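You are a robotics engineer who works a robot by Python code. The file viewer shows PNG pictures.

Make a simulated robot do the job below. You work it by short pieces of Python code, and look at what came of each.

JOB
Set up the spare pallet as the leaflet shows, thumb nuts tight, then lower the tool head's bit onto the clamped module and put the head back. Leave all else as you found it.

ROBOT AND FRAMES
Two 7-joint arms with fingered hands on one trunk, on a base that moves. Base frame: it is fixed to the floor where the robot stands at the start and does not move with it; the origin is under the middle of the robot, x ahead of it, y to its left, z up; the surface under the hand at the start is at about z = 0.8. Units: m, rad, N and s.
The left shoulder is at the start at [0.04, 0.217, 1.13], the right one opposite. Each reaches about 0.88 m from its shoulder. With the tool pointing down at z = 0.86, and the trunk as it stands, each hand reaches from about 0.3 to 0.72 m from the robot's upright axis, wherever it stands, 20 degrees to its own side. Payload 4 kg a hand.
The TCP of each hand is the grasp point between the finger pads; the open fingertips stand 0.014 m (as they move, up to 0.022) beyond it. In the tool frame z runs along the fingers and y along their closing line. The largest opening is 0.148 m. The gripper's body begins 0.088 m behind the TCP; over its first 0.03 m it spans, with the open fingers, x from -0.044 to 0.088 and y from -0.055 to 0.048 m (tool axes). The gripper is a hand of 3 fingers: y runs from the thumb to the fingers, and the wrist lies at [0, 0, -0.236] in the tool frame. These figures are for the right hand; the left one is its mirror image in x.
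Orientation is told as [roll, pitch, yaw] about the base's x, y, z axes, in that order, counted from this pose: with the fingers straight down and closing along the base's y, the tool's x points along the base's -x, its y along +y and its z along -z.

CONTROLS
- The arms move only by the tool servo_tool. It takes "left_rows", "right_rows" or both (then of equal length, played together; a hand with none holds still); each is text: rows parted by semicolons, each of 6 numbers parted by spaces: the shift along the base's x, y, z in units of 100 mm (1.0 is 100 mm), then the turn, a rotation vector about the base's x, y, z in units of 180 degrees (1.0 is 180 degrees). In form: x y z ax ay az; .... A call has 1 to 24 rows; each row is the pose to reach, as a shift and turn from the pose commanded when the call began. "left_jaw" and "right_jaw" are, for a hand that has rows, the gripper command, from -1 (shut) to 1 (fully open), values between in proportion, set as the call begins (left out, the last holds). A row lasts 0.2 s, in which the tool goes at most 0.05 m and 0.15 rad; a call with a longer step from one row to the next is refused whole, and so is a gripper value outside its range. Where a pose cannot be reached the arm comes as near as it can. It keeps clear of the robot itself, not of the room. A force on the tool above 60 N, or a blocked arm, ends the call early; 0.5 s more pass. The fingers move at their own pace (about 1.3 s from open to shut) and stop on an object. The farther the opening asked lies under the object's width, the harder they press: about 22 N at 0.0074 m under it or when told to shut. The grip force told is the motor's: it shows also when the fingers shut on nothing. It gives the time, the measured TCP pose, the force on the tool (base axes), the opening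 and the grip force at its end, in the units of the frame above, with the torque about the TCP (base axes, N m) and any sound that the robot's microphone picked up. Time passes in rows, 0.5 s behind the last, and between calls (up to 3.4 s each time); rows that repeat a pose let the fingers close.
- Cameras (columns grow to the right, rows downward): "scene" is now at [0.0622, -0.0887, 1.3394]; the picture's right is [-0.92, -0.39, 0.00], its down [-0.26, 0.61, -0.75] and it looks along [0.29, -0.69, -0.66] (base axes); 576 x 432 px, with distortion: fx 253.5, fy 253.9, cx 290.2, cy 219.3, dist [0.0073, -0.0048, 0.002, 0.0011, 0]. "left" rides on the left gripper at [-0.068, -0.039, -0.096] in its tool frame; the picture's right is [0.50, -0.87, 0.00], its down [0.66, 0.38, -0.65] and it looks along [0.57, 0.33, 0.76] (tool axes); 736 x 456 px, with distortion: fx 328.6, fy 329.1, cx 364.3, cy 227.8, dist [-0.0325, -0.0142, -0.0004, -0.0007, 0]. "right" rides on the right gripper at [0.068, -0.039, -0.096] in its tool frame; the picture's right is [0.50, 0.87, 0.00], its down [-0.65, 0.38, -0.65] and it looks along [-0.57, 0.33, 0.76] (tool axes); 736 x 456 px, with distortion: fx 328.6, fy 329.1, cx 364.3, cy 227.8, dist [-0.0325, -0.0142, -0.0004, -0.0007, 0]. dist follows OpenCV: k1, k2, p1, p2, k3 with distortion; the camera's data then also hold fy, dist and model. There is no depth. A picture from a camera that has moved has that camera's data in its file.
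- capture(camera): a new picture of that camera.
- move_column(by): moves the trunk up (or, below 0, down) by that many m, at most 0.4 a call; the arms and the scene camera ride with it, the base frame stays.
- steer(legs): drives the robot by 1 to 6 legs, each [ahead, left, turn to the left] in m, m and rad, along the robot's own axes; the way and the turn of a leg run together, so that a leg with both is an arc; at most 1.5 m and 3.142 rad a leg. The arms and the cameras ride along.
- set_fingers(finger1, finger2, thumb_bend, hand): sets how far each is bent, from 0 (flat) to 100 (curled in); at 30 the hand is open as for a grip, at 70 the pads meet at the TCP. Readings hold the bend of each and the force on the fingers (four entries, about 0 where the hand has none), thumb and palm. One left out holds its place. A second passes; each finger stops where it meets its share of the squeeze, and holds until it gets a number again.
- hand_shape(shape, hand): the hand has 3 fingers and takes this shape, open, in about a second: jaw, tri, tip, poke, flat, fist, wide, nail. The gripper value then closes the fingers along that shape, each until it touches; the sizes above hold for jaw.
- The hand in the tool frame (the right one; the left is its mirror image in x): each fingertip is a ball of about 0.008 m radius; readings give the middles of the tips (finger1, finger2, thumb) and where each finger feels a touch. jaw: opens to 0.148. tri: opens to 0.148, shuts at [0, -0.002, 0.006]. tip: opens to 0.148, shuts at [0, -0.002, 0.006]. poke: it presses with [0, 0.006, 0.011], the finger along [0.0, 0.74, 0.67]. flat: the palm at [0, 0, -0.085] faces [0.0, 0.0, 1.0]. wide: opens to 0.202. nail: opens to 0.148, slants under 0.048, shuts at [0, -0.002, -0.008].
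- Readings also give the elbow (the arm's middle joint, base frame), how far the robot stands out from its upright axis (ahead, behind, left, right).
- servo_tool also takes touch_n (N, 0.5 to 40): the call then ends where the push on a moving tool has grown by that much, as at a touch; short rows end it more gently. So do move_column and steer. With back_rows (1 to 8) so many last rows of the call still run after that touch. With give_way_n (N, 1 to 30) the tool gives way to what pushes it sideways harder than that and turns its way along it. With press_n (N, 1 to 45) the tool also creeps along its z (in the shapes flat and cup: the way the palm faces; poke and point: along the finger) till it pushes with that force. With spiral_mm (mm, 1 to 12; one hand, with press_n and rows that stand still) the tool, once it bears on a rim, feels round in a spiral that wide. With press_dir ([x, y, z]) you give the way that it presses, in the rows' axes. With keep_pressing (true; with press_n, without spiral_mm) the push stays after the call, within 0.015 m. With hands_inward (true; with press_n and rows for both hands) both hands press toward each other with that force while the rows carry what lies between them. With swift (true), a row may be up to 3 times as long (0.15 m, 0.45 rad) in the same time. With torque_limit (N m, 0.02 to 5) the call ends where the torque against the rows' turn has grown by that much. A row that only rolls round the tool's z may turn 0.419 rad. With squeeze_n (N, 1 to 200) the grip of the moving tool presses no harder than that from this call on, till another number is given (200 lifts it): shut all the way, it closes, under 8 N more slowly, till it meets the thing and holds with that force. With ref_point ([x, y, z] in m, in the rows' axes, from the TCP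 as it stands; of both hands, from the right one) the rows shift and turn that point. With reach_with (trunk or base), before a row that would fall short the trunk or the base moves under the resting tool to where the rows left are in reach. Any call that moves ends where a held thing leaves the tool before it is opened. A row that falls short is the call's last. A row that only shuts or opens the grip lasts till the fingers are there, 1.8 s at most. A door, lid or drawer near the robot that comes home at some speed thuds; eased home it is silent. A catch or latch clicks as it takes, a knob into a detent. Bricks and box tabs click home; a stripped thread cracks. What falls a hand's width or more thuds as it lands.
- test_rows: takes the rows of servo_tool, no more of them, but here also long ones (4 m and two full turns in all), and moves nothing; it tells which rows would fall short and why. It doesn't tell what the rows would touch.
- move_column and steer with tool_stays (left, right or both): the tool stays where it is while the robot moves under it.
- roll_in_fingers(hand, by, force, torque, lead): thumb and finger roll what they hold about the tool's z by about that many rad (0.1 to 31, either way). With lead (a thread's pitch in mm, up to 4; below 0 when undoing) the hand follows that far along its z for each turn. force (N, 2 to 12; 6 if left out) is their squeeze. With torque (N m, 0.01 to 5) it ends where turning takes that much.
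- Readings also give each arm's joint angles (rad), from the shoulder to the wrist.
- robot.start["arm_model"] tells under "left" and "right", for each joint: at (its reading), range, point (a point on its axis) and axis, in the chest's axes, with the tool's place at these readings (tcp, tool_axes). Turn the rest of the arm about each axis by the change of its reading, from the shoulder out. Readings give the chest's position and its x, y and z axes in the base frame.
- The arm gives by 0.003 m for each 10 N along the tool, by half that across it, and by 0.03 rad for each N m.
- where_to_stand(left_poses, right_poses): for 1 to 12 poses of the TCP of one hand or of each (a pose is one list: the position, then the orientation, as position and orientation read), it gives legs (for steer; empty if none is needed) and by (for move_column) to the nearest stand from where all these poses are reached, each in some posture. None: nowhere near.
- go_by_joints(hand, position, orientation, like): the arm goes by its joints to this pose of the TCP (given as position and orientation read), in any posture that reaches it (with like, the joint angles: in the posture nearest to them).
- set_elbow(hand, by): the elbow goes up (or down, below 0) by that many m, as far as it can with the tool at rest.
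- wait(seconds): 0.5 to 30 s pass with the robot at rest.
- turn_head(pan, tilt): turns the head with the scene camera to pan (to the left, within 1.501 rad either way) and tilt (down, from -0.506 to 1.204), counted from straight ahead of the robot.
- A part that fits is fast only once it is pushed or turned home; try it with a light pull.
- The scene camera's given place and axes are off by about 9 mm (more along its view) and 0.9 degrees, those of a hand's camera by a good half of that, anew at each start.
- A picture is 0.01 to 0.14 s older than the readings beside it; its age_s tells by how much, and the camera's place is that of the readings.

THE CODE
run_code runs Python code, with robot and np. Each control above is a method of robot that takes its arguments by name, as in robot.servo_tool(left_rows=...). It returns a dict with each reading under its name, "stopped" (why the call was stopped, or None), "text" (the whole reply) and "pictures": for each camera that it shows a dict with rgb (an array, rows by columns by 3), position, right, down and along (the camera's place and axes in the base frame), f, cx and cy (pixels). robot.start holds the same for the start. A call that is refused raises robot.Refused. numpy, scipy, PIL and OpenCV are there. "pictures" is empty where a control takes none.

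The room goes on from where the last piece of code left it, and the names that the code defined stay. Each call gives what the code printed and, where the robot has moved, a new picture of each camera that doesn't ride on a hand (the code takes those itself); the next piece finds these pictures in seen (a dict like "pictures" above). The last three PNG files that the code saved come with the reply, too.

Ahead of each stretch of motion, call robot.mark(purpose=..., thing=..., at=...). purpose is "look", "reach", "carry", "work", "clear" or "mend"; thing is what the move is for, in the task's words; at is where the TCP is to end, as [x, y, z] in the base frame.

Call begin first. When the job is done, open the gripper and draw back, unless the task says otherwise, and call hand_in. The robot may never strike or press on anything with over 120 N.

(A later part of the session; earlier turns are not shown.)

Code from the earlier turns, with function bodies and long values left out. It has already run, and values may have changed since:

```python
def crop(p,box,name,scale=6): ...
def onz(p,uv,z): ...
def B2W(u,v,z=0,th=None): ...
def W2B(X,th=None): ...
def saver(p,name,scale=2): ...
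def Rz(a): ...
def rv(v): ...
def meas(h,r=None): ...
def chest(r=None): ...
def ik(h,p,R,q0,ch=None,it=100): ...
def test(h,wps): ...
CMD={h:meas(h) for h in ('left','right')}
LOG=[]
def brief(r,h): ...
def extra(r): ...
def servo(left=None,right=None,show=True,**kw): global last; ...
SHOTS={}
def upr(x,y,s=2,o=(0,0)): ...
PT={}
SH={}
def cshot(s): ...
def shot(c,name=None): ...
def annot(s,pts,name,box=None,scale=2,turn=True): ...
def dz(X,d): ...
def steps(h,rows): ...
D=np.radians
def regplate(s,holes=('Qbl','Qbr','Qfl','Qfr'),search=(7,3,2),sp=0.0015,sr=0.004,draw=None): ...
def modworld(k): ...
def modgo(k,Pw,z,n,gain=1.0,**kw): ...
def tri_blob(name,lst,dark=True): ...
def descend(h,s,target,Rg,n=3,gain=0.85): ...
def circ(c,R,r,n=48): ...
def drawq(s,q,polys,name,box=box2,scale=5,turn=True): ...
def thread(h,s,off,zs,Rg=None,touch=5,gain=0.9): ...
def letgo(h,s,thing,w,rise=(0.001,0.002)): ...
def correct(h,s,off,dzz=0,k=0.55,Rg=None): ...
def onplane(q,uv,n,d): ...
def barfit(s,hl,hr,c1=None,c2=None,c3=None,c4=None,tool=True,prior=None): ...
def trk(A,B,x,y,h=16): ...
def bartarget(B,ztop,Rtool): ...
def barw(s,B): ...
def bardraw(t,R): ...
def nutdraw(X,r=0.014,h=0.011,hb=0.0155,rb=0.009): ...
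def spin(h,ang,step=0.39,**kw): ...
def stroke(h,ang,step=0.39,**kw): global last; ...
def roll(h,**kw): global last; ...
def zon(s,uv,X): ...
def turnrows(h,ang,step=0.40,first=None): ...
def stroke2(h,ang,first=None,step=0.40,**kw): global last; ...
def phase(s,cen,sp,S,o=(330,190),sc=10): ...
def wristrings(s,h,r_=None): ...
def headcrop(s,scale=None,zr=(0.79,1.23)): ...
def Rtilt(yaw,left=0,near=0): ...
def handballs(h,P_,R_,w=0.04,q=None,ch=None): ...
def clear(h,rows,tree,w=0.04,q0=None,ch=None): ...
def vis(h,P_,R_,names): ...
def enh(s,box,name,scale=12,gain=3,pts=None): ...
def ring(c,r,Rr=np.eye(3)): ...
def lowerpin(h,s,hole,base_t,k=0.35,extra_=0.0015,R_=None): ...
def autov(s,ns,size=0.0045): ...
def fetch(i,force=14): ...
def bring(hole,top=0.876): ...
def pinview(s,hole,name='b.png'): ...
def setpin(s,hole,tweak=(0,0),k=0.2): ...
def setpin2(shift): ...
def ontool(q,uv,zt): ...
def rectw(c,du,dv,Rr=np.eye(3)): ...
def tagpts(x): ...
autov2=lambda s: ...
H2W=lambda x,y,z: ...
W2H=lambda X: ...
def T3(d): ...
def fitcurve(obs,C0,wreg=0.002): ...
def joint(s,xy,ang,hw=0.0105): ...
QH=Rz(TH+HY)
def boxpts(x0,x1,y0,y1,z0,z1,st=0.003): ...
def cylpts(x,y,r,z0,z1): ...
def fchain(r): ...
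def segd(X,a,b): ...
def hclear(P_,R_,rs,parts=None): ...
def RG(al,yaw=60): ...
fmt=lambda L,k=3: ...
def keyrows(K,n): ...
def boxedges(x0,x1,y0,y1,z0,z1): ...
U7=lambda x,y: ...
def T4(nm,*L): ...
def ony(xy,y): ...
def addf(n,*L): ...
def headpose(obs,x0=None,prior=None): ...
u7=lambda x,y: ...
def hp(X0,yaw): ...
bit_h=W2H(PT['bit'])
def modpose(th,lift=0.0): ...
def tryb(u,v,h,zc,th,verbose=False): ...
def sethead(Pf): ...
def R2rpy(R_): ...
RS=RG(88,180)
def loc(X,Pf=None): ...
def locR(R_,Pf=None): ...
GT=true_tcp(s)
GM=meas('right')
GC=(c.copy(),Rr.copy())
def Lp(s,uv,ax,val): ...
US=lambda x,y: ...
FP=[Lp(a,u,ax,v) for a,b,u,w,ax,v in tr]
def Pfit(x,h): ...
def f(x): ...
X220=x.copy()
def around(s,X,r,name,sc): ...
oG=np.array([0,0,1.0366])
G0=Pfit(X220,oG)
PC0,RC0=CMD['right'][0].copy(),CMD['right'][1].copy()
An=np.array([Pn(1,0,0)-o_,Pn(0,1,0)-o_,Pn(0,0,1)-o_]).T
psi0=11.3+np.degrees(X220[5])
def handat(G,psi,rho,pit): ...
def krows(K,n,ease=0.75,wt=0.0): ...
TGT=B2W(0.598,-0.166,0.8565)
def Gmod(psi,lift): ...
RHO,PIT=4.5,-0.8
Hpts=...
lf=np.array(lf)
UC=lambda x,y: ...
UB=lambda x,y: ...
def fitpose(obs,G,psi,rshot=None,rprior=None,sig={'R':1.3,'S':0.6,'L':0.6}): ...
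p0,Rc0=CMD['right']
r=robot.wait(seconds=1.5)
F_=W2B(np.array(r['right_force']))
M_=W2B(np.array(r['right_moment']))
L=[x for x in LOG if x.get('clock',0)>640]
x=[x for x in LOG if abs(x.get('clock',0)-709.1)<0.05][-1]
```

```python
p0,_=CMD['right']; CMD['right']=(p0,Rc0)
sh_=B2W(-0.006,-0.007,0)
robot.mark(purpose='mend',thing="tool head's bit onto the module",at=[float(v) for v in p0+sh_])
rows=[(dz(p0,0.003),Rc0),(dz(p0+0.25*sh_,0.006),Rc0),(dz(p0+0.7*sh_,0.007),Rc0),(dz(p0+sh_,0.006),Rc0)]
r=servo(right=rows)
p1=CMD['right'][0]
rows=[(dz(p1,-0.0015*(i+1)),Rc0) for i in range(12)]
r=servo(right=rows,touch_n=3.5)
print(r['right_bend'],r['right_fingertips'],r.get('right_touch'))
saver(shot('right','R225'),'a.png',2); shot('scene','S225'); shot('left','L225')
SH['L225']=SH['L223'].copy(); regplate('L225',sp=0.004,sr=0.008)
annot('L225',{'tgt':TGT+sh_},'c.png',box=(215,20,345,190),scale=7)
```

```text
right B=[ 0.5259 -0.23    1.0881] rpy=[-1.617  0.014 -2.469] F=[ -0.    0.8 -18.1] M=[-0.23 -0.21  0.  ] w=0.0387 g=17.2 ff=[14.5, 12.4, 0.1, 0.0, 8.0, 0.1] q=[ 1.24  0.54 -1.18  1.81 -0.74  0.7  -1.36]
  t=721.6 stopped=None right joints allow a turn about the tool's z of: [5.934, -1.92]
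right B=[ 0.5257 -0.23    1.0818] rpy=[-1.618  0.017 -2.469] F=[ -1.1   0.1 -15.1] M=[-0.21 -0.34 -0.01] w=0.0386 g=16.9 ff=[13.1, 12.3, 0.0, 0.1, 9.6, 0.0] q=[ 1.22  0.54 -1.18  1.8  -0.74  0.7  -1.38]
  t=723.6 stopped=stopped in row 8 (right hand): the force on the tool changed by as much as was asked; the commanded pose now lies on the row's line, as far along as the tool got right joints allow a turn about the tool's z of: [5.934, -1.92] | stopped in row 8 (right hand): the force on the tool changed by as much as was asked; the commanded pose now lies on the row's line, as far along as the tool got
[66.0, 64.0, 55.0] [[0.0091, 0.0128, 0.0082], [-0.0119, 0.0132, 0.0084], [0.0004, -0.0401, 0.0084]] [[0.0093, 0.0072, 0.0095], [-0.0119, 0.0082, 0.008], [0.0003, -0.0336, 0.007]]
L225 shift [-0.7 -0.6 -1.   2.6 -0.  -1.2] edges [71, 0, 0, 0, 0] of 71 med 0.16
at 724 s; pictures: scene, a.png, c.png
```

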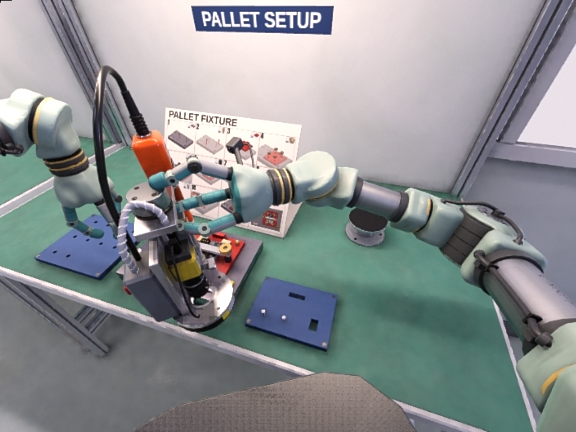

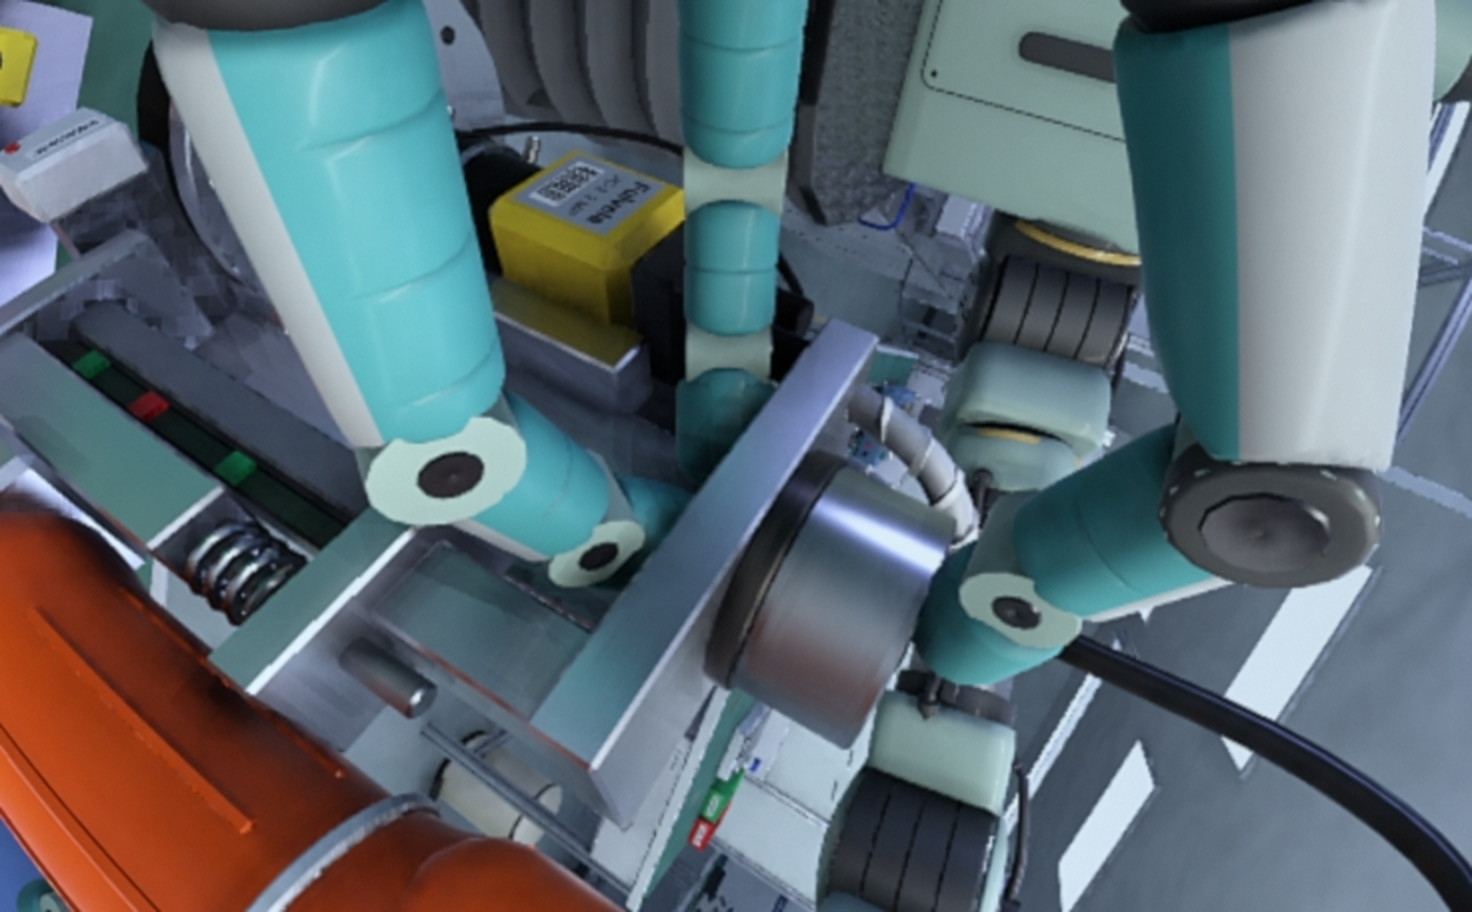

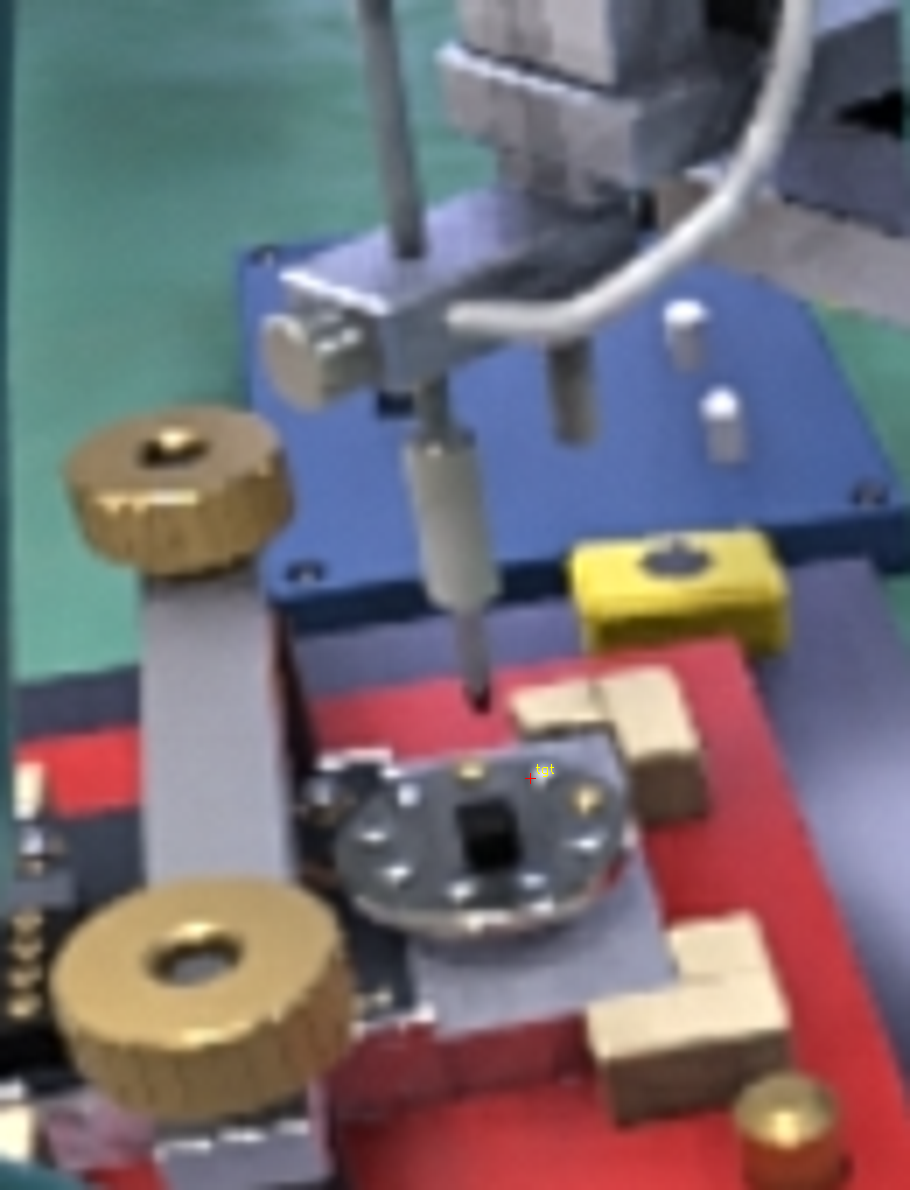

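```python
robot.mark(purpose='work',thing="tool head's bit onto the module",at=[float(v) for v in meas('right')[0]])
r=robot.wait(seconds=3); last=r; LOG.append(r); print(brief(r,'right'))
F_=W2B(np.array(r['right_mean force'])); M_=W2B(np.array(r['right_moment'])); print(F_,M_,r['left_mean force'])
Ms=[]
for i in range(4):
    c=robot.capture(camera='left')
    if 'right_moment' in c: Ms.append(W2B(np.array(c['right_moment'])))
print(Ms, c.keys())
shot('right','R226'); shot('scene','S226'); shot('left','L226')
SH['L226']=SH['L225'].copy(); regplate('L226',sp=0.004,sr=0.008)
SH['S226']=SH['S221'].copy()
annot('L226',{'tgt':TGT},'a.png',box=(215,20,345,190),scale=7)
annot('S226',{'tgt':TGT},'b.png',box=(70,110,260,350),scale=5.5,turn=False)
saver(SHOTS['R226'],'c.png',2)
```

```text
right B=[ 0.5271 -0.2302  1.0824] rpy=[-1.618  0.017 -2.469] F=[ -0.7  -0.5 -16.4] M=[-0.16 -0.29  0.02] w=0.0386 g=17.2 ff=[13.3, 12.6, 0.1, 0.1, 9.2, 0.0] q=[ 1.22  0.54 -1.18  1.8  -0.74  0.7  -1.38]
[ -0.7273  -0.4588 -15.16  ] [-0.1584 -0.2872  0.02  ] [0.0, 0.03, -0.06]
[] dict_keys(['stopped', 'text', 'taken', 'pictures'])
L226 shift [-0.8 -0.5 -0.9  1.9 -2.1 -1.8] edges [70, 0, 0, 0, 0] of 71 med 0.16
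at 727 s; pictures: scene, a.png, b.png, c.png
```

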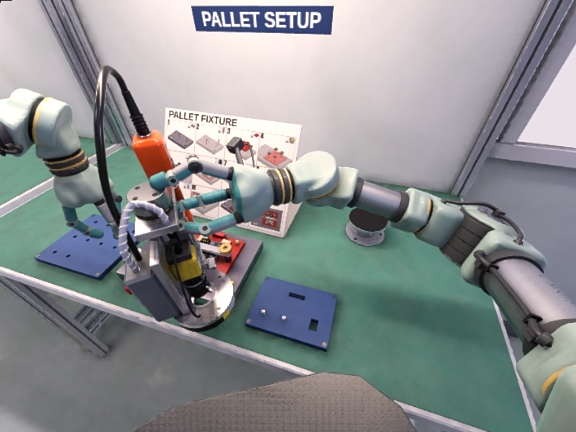

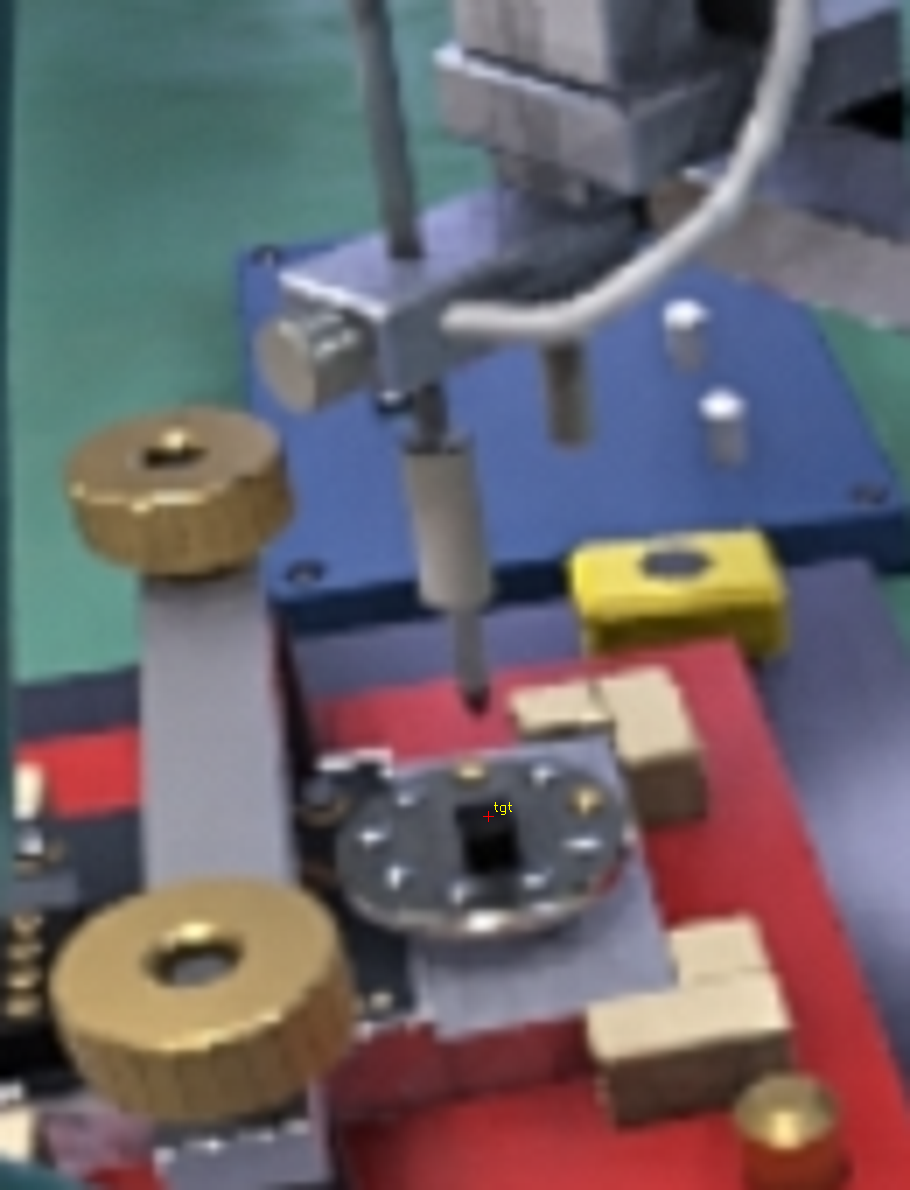

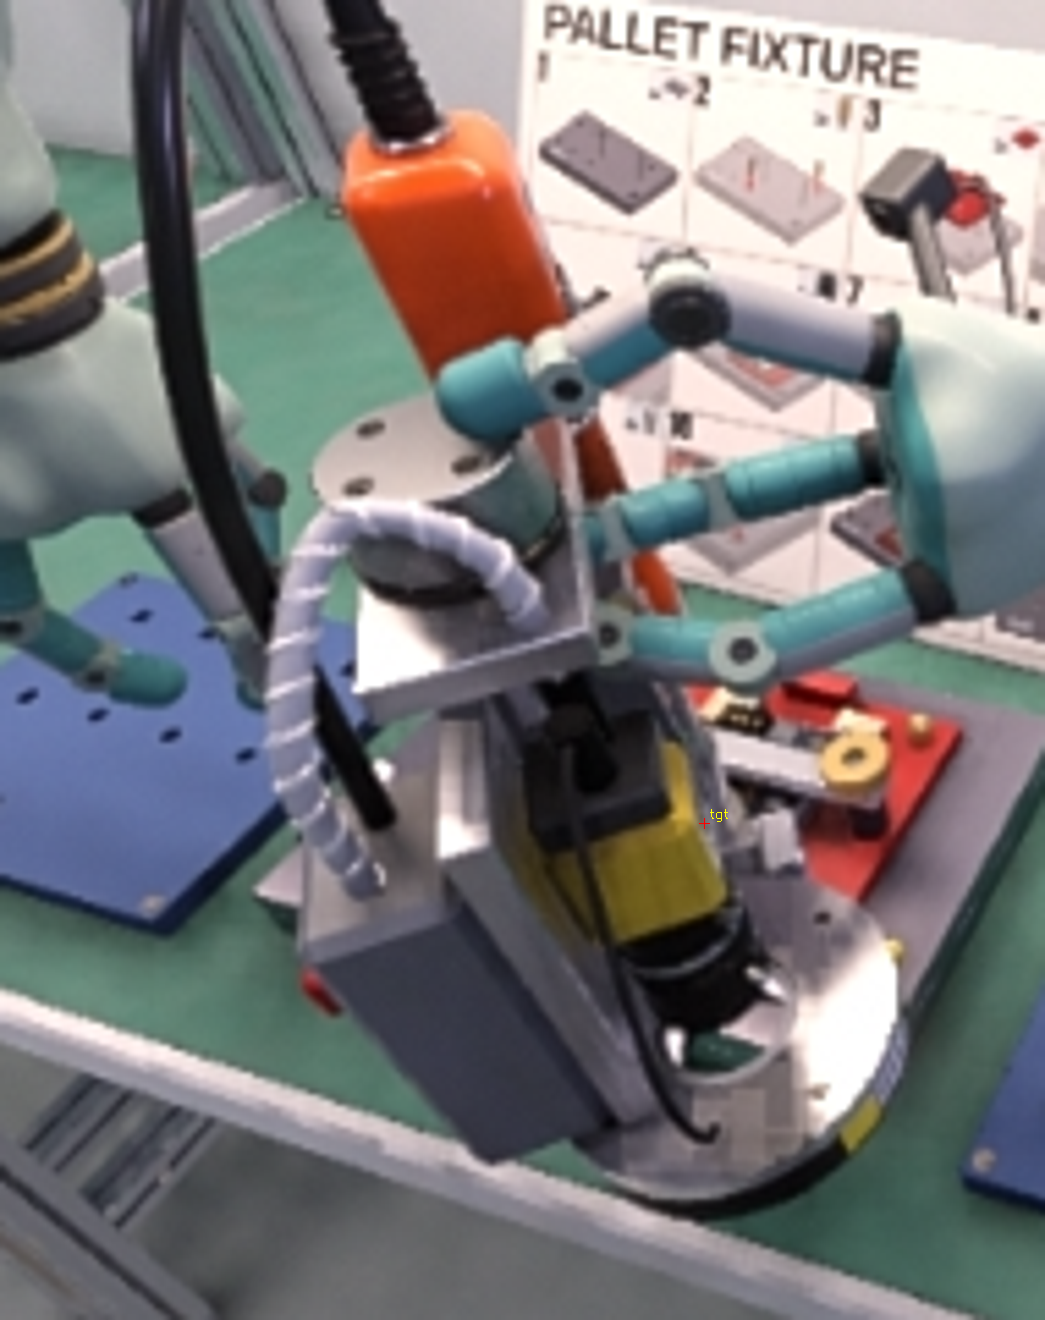

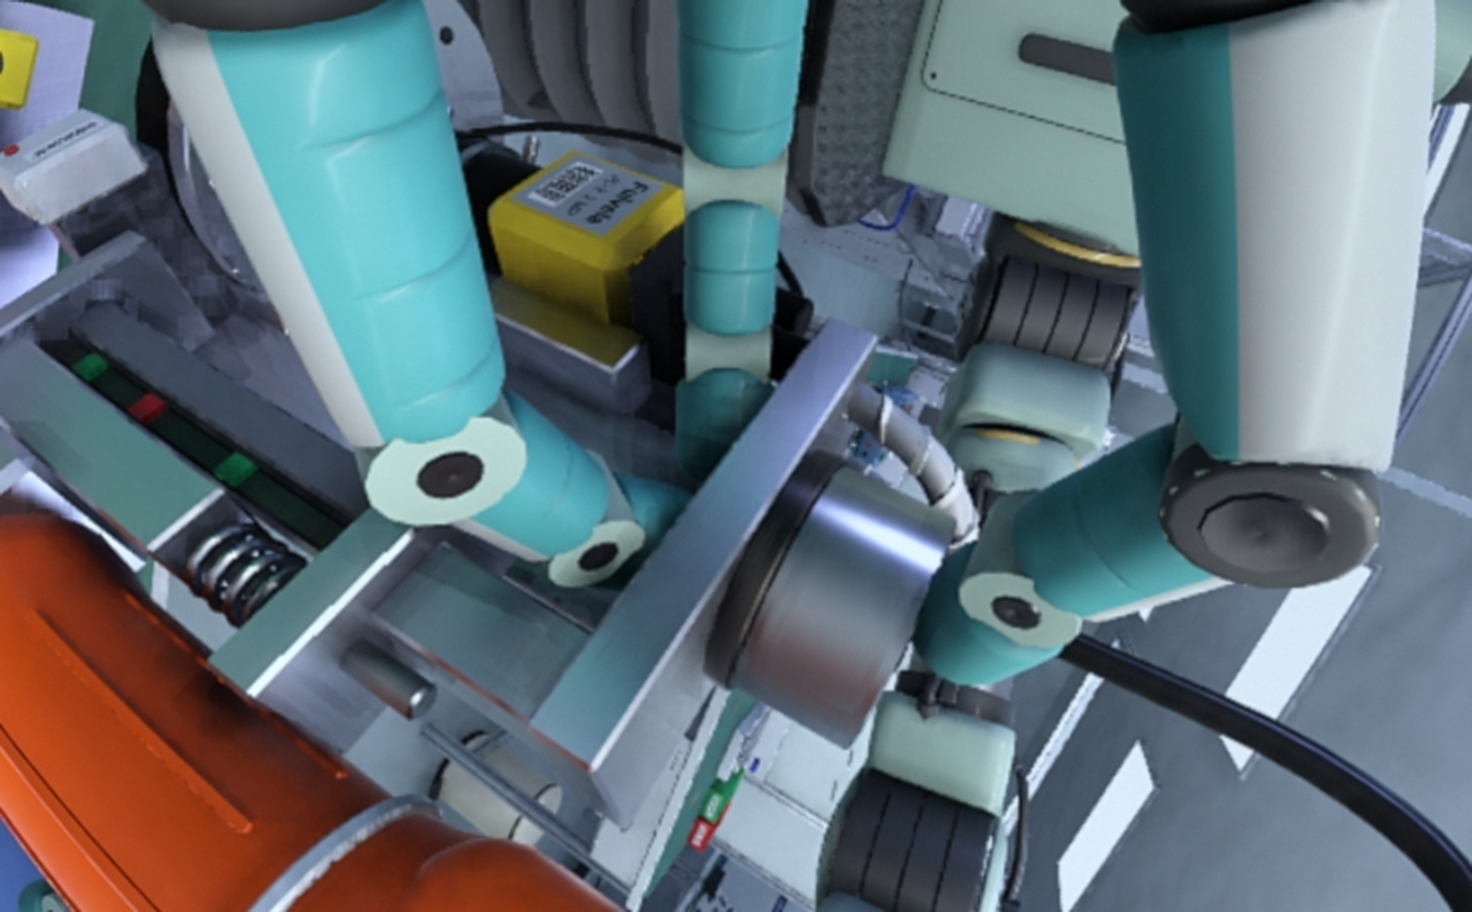

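```python
pc,_=CMD['right']; CMD['right']=(pc,Rc0)
Qc=Rz(D(40-psi0))@rv(An[:,0]*D(RHO))@rv(An[:,1]*D(PIT)); Gc=pc-Qc@(PC0-G0); gc=W2B(Gc); print(gc)
GH=H2W(0,0,1.0366); gh=W2B(GH); print(gh)
# pad centre from the scene picture
q=cshot('S221'); rim=[(833,185),(860,135),(935,115),(1020,128),(1085,170),(1103,220),(1070,268),(990,287),(910,270),(850,228)]
Xr=np.array([W2B(onz(q,UC(*xy),0.86))[:2] for xy in rim]); A_=np.c_[2*Xr,np.ones(len(Xr))]; c_=np.linalg.lstsq(A_,(Xr**2).sum(1),rcond=None)[0]; print('pad',c_[:2],np.sqrt(c_[2]+c_[:2]@c_[:2]), 'screws',[W2B(PT[k]) for k in ('Tk1','Tk2','Tk3')])
K=[(Gc,40,RHO,PIT),(B2W(gc[0]+0.002,gc[1]-0.002,1.108),40,RHO,PIT),(B2W(0.56,-0.268,1.124),37,RHO,PIT),(B2W(0.66,-0.40,1.126),23,RHO,PIT),(B2W(0.795,-0.505,1.123),5,RHO,PIT),(B2W(gh[0]-0.005,gh[1]+0.001,1.096),0,RHO,PIT),(dz(GH,0.024),0,RHO,PIT)]
rows,st=krows(K,24,wt=0.025)
q=np.array(last['right_joint angles'])
for (G,ps,rh,pi_),(p,R) in zip(st,rows):
    Pf,_=hp(G-oG,D(ps)); q,e=ik('right',p,R,q,chest()); X=np.array([Pf(*h) for h in Hpts])
    print(np.round(W2B(G),3),round(ps,1),'bit',np.round(W2B(Pf(*bit_h)),3),'leaflet %.3f'%np.linalg.norm(X[:,None]-lf[None],axis=2).min(),np.round(q,2))
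print(steps('right',rows)); print(test('right',rows))
```

```text
[ 0.514  -0.2164  1.0765]
[ 0.8576 -0.5207  1.0366]
pad [ 0.8538 -0.5265] 0.05039546717487579 screws [array([ 0.8585, -0.5699,  0.8065]), array([ 0.8204, -0.505 ,  0.8065]), array([ 0.8976, -0.5037,  0.8065])]
[ 0.514 -0.216  1.083] 40.0 bit [ 0.59  -0.173  0.87 ] leaflet 0.196 [ 1.23  0.53 -1.17  1.78 -0.74  0.73 -1.38]
[ 0.514 -0.217  1.093] 40.0 bit [ 0.59  -0.173  0.88 ] leaflet 0.199 [ 1.25  0.53 -1.17  1.79 -0.73  0.73 -1.36]
[ 0.515 -0.218  1.103] 40.0 bit [ 0.591 -0.174  0.89 ] leaflet 0.203 [ 1.27  0.54 -1.17  1.79 -0.73  0.72 -1.34]
[ 0.517 -0.22   1.111] 39.9 bit [ 0.593 -0.176  0.897] leaflet 0.204 [ 1.28  0.54 -1.17  1.79 -0.72  0.73 -1.33]
[ 0.528 -0.231  1.117] 39.3 bit [ 0.604 -0.188  0.904] leaflet 0.198 [ 1.29  0.58 -1.15  1.79 -0.72  0.75 -1.34]
[ 0.545 -0.251  1.122] 38.2 bit [ 0.622 -0.209  0.909] leaflet 0.184 [ 1.28  0.63 -1.13  1.8  -0.7   0.79 -1.35]
[ 0.563 -0.272  1.124] 36.7 bit [ 0.641 -0.232  0.911] leaflet 0.169 [ 1.27  0.69 -1.1   1.8  -0.69  0.82 -1.37]
[ 0.58  -0.294  1.125] 34.8 bit [ 0.66  -0.258  0.911] leaflet 0.152 [ 1.25  0.76 -1.08  1.82 -0.68  0.85 -1.38]
[ 0.599 -0.32   1.125] 32.3 bit [ 0.68  -0.287  0.912] leaflet 0.135 [ 1.23  0.84 -1.05  1.83 -0.67  0.86 -1.4 ]
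[ 0.619 -0.348  1.126] 29.3 bit [ 0.701 -0.319  0.912] leaflet 0.116 [ 1.2   0.92 -1.01  1.85 -0.65  0.88 -1.42]
[ 0.64  -0.376  1.126] 26.0 bit [ 0.724 -0.352  0.913] leaflet 0.102 [ 1.17  1.   -0.98  1.85 -0.62  0.9  -1.45]
[ 0.662 -0.402  1.126] 22.7 bit [ 0.747 -0.383  0.913] leaflet 0.099 [ 1.14  1.07 -0.95  1.83 -0.6   0.93 -1.48]
[ 0.687 -0.427  1.126] 19.2 bit [ 0.773 -0.413  0.913] leaflet 0.108 [ 1.12  1.13 -0.92  1.8  -0.58  0.95 -1.52]
[ 0.714 -0.451  1.126] 15.3 bit [ 0.801 -0.443  0.912] leaflet 0.126 [ 1.09  1.17 -0.9   1.75 -0.57  0.98 -1.55]
[ 0.742 -0.473  1.125] 11.5 bit [ 0.829 -0.47   0.912] leaflet 0.142 [ 1.08  1.21 -0.89  1.7  -0.56  1.   -1.58]
[ 0.768 -0.491  1.124] 8.1 bit [ 0.855 -0.493  0.911] leaflet 0.157 [ 1.07  1.23 -0.88  1.63 -0.55  1.02 -1.6 ]
[ 0.792 -0.504  1.123] 5.3 bit [ 0.879 -0.51   0.91 ] leaflet 0.162 [ 1.07  1.23 -0.88  1.57 -0.56  1.04 -1.62]
[ 0.815 -0.512  1.119] 3.0 bit [ 0.902 -0.522  0.906] leaflet 0.153 [ 1.08  1.21 -0.88  1.5  -0.58  1.06 -1.64]
[ 0.838 -0.517  1.109] 1.0 bit [ 0.925 -0.53   0.896] leaflet 0.144 [ 1.08  1.19 -0.88  1.42 -0.59  1.09 -1.67]
[ 0.851 -0.519  1.098] 0.0 bit [ 0.937 -0.534  0.885] leaflet 0.140 [ 1.07  1.17 -0.89  1.37 -0.6   1.11 -1.7 ]
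[ 0.855 -0.52   1.088] 0.0 bit [ 0.941 -0.535  0.875] leaflet 0.138 [ 1.05  1.16 -0.88  1.35 -0.6   1.12 -1.74]
[ 0.857 -0.52   1.077] 0.0 bit [ 0.943 -0.535  0.864] leaflet 0.137 [ 1.03  1.15 -0.88  1.33 -0.59  1.13 -1.77]
[ 0.857 -0.521  1.067] 0.0 bit [ 0.944 -0.536  0.854] leaflet 0.137 [ 1.01  1.14 -0.88  1.32 -0.59  1.14 -1.79]
[ 0.858 -0.521  1.061] 0.0 bit [ 0.944 -0.536  0.847] leaflet 0.136 [ 1.    1.14 -0.88  1.31 -0.58  1.14 -1.81]
(np.float64(0.035840471310350515), np.float64(0.06741137971050806))
every row is in reach
right fingertips at the last pose, as now bent (base frame): [[0.582, -0.831, 1.052], [0.563, -0.823, 1.052], [0.573, -0.829, 1.105]]
at 727 s; pictures: scene
```

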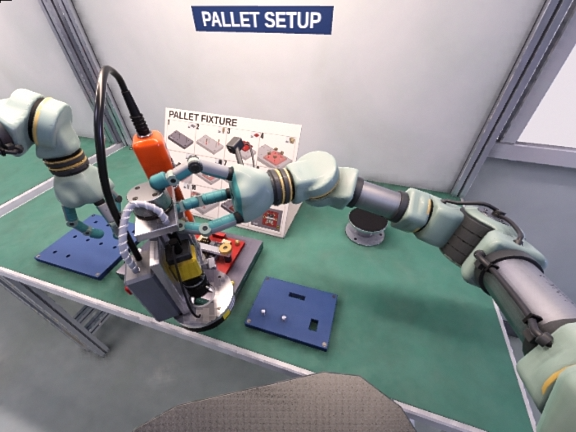

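```python
robot.mark(purpose='carry',thing='tool head',at=[float(v) for v in dz(rows[-1][0],-0.024)])
r=servo(right=rows)
print(r['right_bend'],r['right_fingertips'],r.get('right_touch'))
STATE=st[-1]
shot('right','R227'); shot('scene','S227'); shot('left','L227')
SH['S227']=SH['S220'].copy(); regplate('S227',sp=0.004,sr=0.008,search=(5,3,2))
SH['R227']=SH['R218']+X220[6:12]
Pf,_=hp(STATE[0]-oG,D(STATE[1]))
pts={str(i):Pf(*h) for i,h in enumerate(FP)}
for k in ('Tk1','Tk2','Tk3'): pts[k]=PT[k]
annot('R227',{k:v for k,v in pts.items() if not k.isdigit() or int(k)<11},'a.png',scale=2)
annot('S227',{k:v for k,v in pts.items() if not k.isdigit() or int(k)>=11 or k=='0'},'b.png',box=(320,40,460,260),scale=6,turn=False)
saver(SHOTS['L227'],'c.png',2)
```

```text
right B=[ 0.8593 -0.5415  1.0613] rpy=[-1.615  0.008  3.121] F=[ -0.5  -0.  -18.5] M=[-0.37 -0.05 -0.03] w=0.0383 g=18.3 ff=[14.5, 12.5, 0.0, 0.1, 8.2, 0.0] q=[ 0.96  1.15 -0.83  1.35 -0.6   1.13 -1.79]
  t=732.0 stopped=None right joints allow a turn about the tool's z of: [5.411, -1.396]
[66.0, 64.0, 55.0] [[0.0082, 0.0146, 0.0083], [-0.0126, 0.014, 0.0073], [0.0001, -0.0397, 0.008]] [[0.0085, 0.0092, 0.0086], [-0.0133, 0.0078, 0.0088], [0.0, -0.034, 0.0068]]
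S227 shift [ 0.8 -0.5 -0.7  2.1  2.  -0.1] edges [102, 0, 0, 0, 0] of 107 med 0.13
at 732 s; pictures: scene, a.png, b.png, c.png
```

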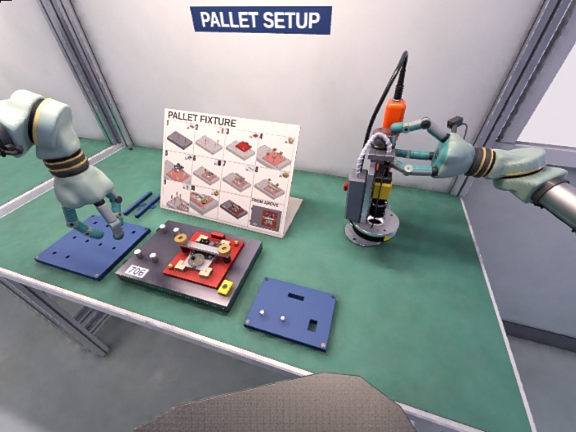

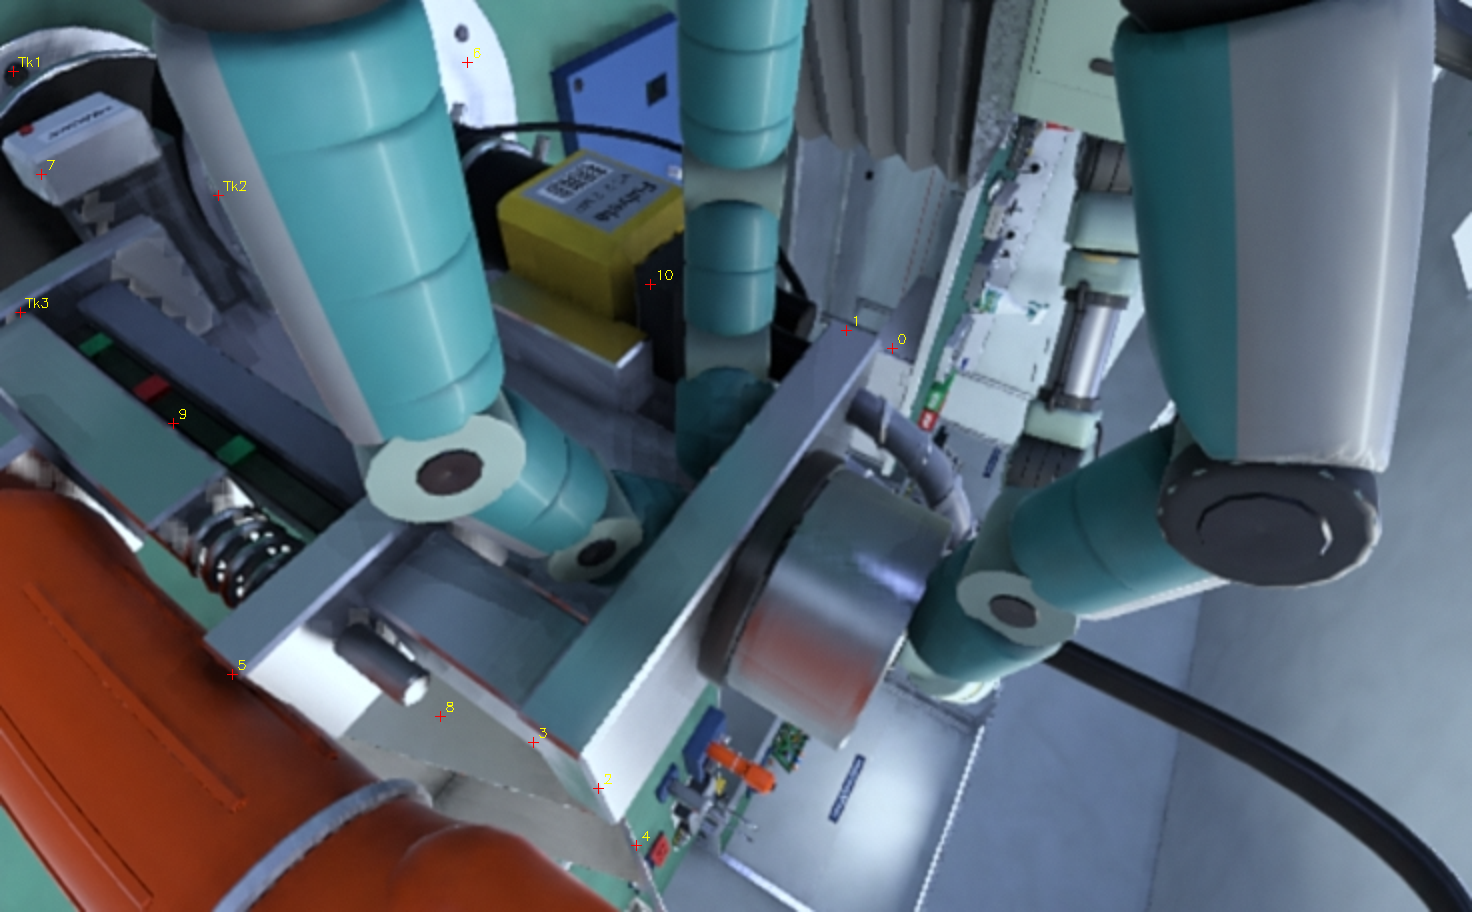

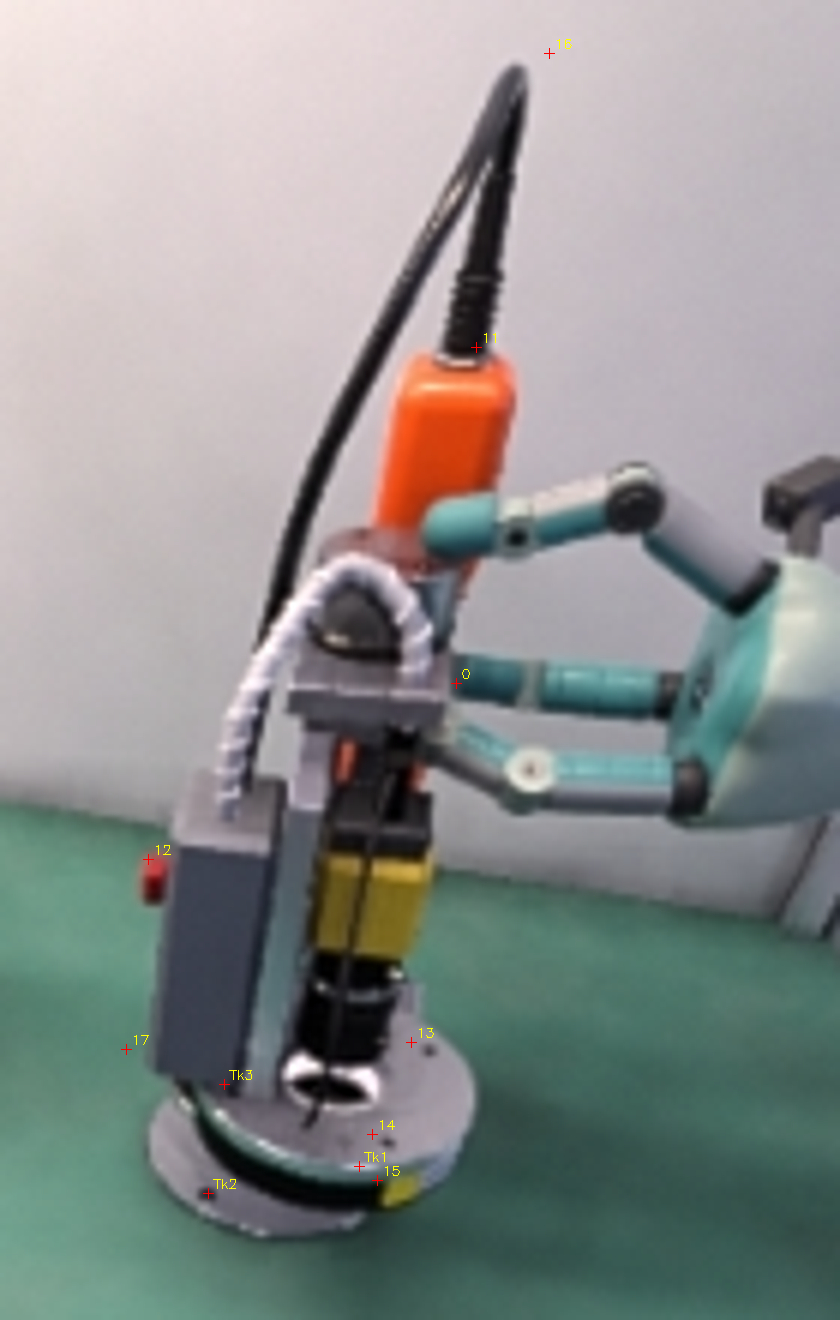

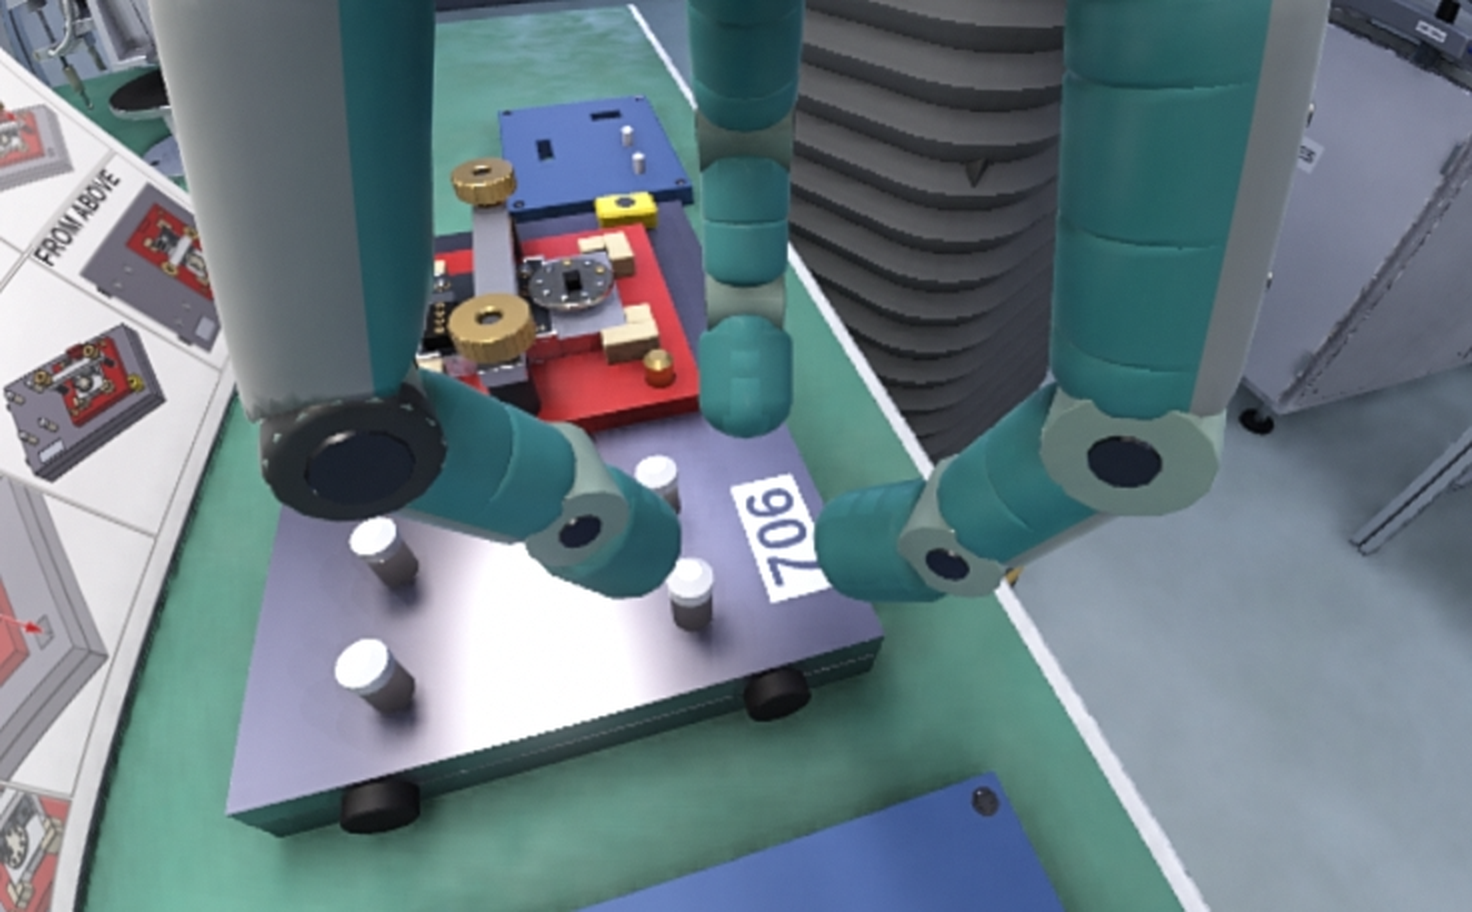

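```python
R227uv=[(878,340),(834,319),(579,755),(519,709),(616,822),(205,637),(461,33),(25,130),(416,686),(152,388),(636,263)]
obs=[('R227',FP[i],upr(*R227uv[i])) for i in range(11)]
obs+=[('S227',FP[11],US(465,360)),('S227',FP[12],US(153,882)),('S227',FP[13],US(429,1051)),('S227',FP[14],US(389,1142)),('S227',FP[15],US(399,1189)),('S227',FP[16],US(516,67)),('S227',FP[0],US(446,692))]
X227,P227=fitpose(obs,STATE[0],STATE[1],'R227',SH['R218']+X220[6:12])
print('local G',W2H(P227(oG)),'foot',W2H(P227([0,0,0.86])),'tcp cmd',W2H(CMD['right'][0]),'meas',W2H(meas('right')[0]))
print('grip: GT',loc(GT),'GM',loc(GM),'GC',loc(GC) if np.ndim(GC)==1 else loc(GC[0]))
for x in LOG[-60:]:
    if 696<x.get('clock',0)<710: print(x['clock'],np.round(loc(np.array(x['right_position'])),4),x['right_bend'],x['right_fingertips'],x.get('right_touch'),x['right_finger forces'])
```

```text
G shift mm (bench) [-0.   0.3 -4.8] rot deg [-3.04  0.12 -0.72] cam [ 1.7  0.9  0.4 -8.1  0.5  2.2]
[-0.4  0.8  0.   0.3  0.1 -0.6  1.9 -0.6  2.3  0.5 -1.6  0.   0.3 -0.6  0.4 -0.2 -1.2  0.5  0.9  0.5 -2.  -0.5 -0.4 -0.3 -0.1 -1.3  0.3 -0.   0.2  0.6 -1.
  0.3  0.2  0.3  0.7  0.1  0.6  0.3  0.1 -1.   0.1  0.3]
bit [ 0.9429 -0.5477  0.8434] foot [ 0.8571 -0.5297  0.8795]
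local G [-0.      0.0003  1.0558] foot [-0.0004 -0.0091  0.8795] tcp cmd [ 0.0003 -0.018   1.0659] meas [ 0.0018 -0.0208  1.0613]
Traceback (most recent call last):
  File "code385", line 6, in <module>
    print('grip: GT',loc(GT),'GM',loc(GM),'GC',loc(GC) if np.ndim(GC)==1 else loc(GC[0]))
                     ~~~^^^^
  File "code355", line 8, in loc
    Pf=Pf or Pn; o=Pf(0,0,0); A=np.array([Pf(1,0,0)-o,Pf(0,1,0)-o,Pf(0,0,1)-o]); return (np.asarray(X)-o)@A.T
                                                                                         ~~~~~~~~~~^^^
ValueError: setting an array element with a sequence. The requested array has an inhomogeneous shape after 2 dimensions. The detected shape was (2, 3) + inhomogeneous part.
at 732 s; pictures: none, as the robot has not moved
```

```python
print('GT',loc(GT[0] if isinstance(GT,tuple) else GT),'GM',loc(GM[0] if isinstance(GM,tuple) else GM),'GC',loc(GC[0] if isinstance(GC,tuple) else GC))
for x in LOG[-60:]:
    if 695<x.get('clock',0)<710: print(x['clock'],np.round(loc(np.array(x['right_position'])),4),x['right_bend'],x['right_fingertips'],x.get('right_touch'),x['right_finger forces'])
Po,Ro=hp(H2W(0,0,0),0); sethead(Po)
for rho in (0,2.5,4.5):
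    Rr=rv(QH[:,0]*D(rho))@RS
    for z_ in (1.0366,1.034,1.032):
        print(rho,z_,[ (y_,fmt(hclear(Po(0,y_,z_),Rr,[0.0175,0.0175,0.062]),3)) for y_ in (-0.02,-0.035,-0.05)])
```

```text
GT [-0.0018 -0.0181  1.0366] GM [ 0.0008 -0.0186  1.0368] GC [-0.001  -0.0185  1.0367]
695.7 [-0.0371 -0.1343  1.086 ] [47.0, 48.0, 47.0] [[0.0433, 0.0247, 0.0064], [-0.0426, 0.0252, 0.0058], [-0.0001, -0.0502, 0.0055]] None [0.0, 0.0, 0.0, 0.1, 0.0, 0.0]
697.0 [-0.0369 -0.1342  1.0855] [64.0, 64.0, 43.0] [[0.0169, 0.0099, 0.0063], [-0.0172, 0.01, 0.006], [-0.0004, -0.0619, 0.0061]] None [0.0, 0.2, 0.0, 0.1, 0.0, 0.0]
700.2 [-0.0018 -0.063   1.0323] [64.0, 64.0, 43.0] [[0.016, 0.0103, 0.006], [-0.0172, 0.01, 0.006], [-0.0004, -0.0619, 0.0061]] None [0.1, 0.0, 0.1, 0.0, 0.1, 0.0]
702.7 [ 0.0007 -0.0185  1.0335] [64.0, 64.0, 43.0] [[0.016, 0.0103, 0.006], [-0.0172, 0.01, 0.006], [-0.0004, -0.0619, 0.0061]] None [0.3, 0.0, 0.1, 0.0, 0.0, 0.0]
703.4 [ 0.0004 -0.019   1.0356] [64.0, 64.0, 43.0] [[0.016, 0.0103, 0.006], [-0.0172, 0.01, 0.006], [-0.0004, -0.0619, 0.0061]] None [0.2, 0.1, 0.1, 0.1, 0.0, 0.1]
704.5 [ 0.0008 -0.0189  1.0368] [66.0, 66.0, 53.0] [[0.0107, 0.008, 0.0091], [-0.0107, 0.0077, 0.0091], [0.0002, -0.0448, 0.0078]] [[0.0108, 0.0019, 0.0083], [-0.0113, 0.0023, 0.0089], [0.0003, -0.04, 0.0087]] [7.4, 8.3, 0.0, 0.1, 16.2, 0.0]
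705.5 [ 0.0008 -0.0186  1.0368] [66.0, 66.0, 53.0] [[0.0107, 0.008, 0.0091], [-0.011, 0.007, 0.0086], [0.0002, -0.0448, 0.0078]] [[0.011, 0.0026, 0.008], [-0.0122, 0.0022, 0.0083], [0.0002, -0.04, 0.008]] [7.4, 8.4, 0.0, 0.1, 16.1, 0.0]
707.1 [ 0.0029 -0.0167  1.0433] [65.0, 65.0, 55.0] [[0.0101, 0.0121, 0.0087], [-0.0119, 0.0123, 0.0081], [0.0005, -0.04, 0.0081]] [[0.0107, 0.0073, 0.0092], [-0.012, 0.0066, 0.0083], [-0.0005, -0.0351, 0.0081]] [13.8, 12.2, 0.0, 0.0, 8.3, 0.0]
709.1 [-0.0006 -0.0199  1.0592] [65.0, 64.0, 55.0] [[0.009, 0.0128, 0.0096], [-0.0111, 0.013, 0.0082], [-0.0006, -0.0384, 0.0079]] [[0.0084, 0.0085, 0.0096], [-0.0117, 0.0083, 0.0079], [-0.0001, -0.0344, 0.0081]] [14.1, 12.5, 0.0, 0.1, 7.8, 0.0]
0 1.0366 [(-0.02, [(-2, 'f2', 'plate'), (-2, 'f1', 'plate'), (4, 'f1', 'post')]), (-0.035, [(-1, 'f2', 'plate'), (-1, 'f1', 'plate'), (11, 'f2', 'flange')]), (-0.05, [(11, 'f2', 'plate'), (11, 'f1', 'plate'), (20, 'f2', 'flange')])]
0 1.034 [(-0.02, [(1, 'f2', 'plate'), (1, 'f1', 'plate'), (4, 'f1', 'post')]), (-0.035, [(2, 'f2', 'plate'), (2, 'f1', 'plate'), (11, 'th', 'flange')]), (-0.05, [(12, 'f2', 'plate'), (12, 'f1', 'plate'), (18, 'th', 'flange')])]
0 1.032 [(-0.02, [(3, 'f2', 'plate'), (3, 'f1', 'plate'), (4, 'f1', 'post')]), (-0.035, [(3, 'f2', 'plate'), (3, 'f1', 'plate'), (9, 'th', 'flange')]), (-0.05, [(13, 'f2', 'plate'), (13, 'f1', 'plate'), (17, 'th', 'flange')])]
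2.5 1.0366 [(-0.02, [(-2, 'f2', 'plate'), (-2, 'f1', 'plate'), (3, 'f1', 'post')]), (-0.035, [(-1, 'f2', 'plate'), (-1, 'f1', 'plate'), (11, 'f1', 'flange')]), (-0.05, [(10, 'f2', 'plate'), (10, 'f1', 'plate'), (20, 'f2', 'flange')])]
2.5 1.034 [(-0.02, [(1, 'f2', 'plate'), (1, 'f1', 'plate'), (3, 'f1', 'post')]), (-0.035, [(1, 'f2', 'plate'), (1, 'f1', 'plate'), (12, 'f1', 'post')]), (-0.05, [(11, 'f2', 'plate'), (11, 'f1', 'plate'), (20, 'f1', 'slide')])]
2.5 1.032 [(-0.02, [(3, 'f2', 'plate'), (3, 'f1', 'plate'), (3, 'f1', 'post')]), (-0.035, [(3, 'f2', 'plate'), (3, 'f1', 'plate'), (10, 'th', 'flange')]), (-0.05, [(12, 'f2', 'plate'), (12, 'f1', 'plate'), (18, 'f1', 'slide')])]
4.5 1.0366 [(-0.02, [(-2, 'f2', 'plate'), (-2, 'f1', 'plate'), (3, 'f1', 'post')]), (-0.035, [(-2, 'f2', 'plate'), (-2, 'f1', 'plate'), (10, 'f1', 'flange')]), (-0.05, [(10, 'f2', 'plate'), (10, 'f1', 'plate'), (19, 'f2', 'flange')])]
4.5 1.034 [(-0.02, [(0, 'f2', 'plate'), (1, 'f1', 'plate'), (3, 'f1', 'post')]), (-0.035, [(1, 'f2', 'plate'), (1, 'f1', 'plate'), (12, 'f1', 'post')]), (-0.05, [(11, 'f2', 'plate'), (11, 'f1', 'plate'), (20, 'f1', 'slide')])]
4.5 1.032 [(-0.02, [(2, 'f2', 'plate'), (3, 'f1', 'plate'), (3, 'f1', 'post')]), (-0.035, [(3, 'f2', 'plate'), (3, 'f1', 'plate'), (11, 'f2', 'camera')]), (-0.05, [(12, 'f2', 'plate'), (12, 'f1', 'plate'), (18, 'f1', 'slide')])]
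at 732 s; pictures: none, as the robot has not moved
```

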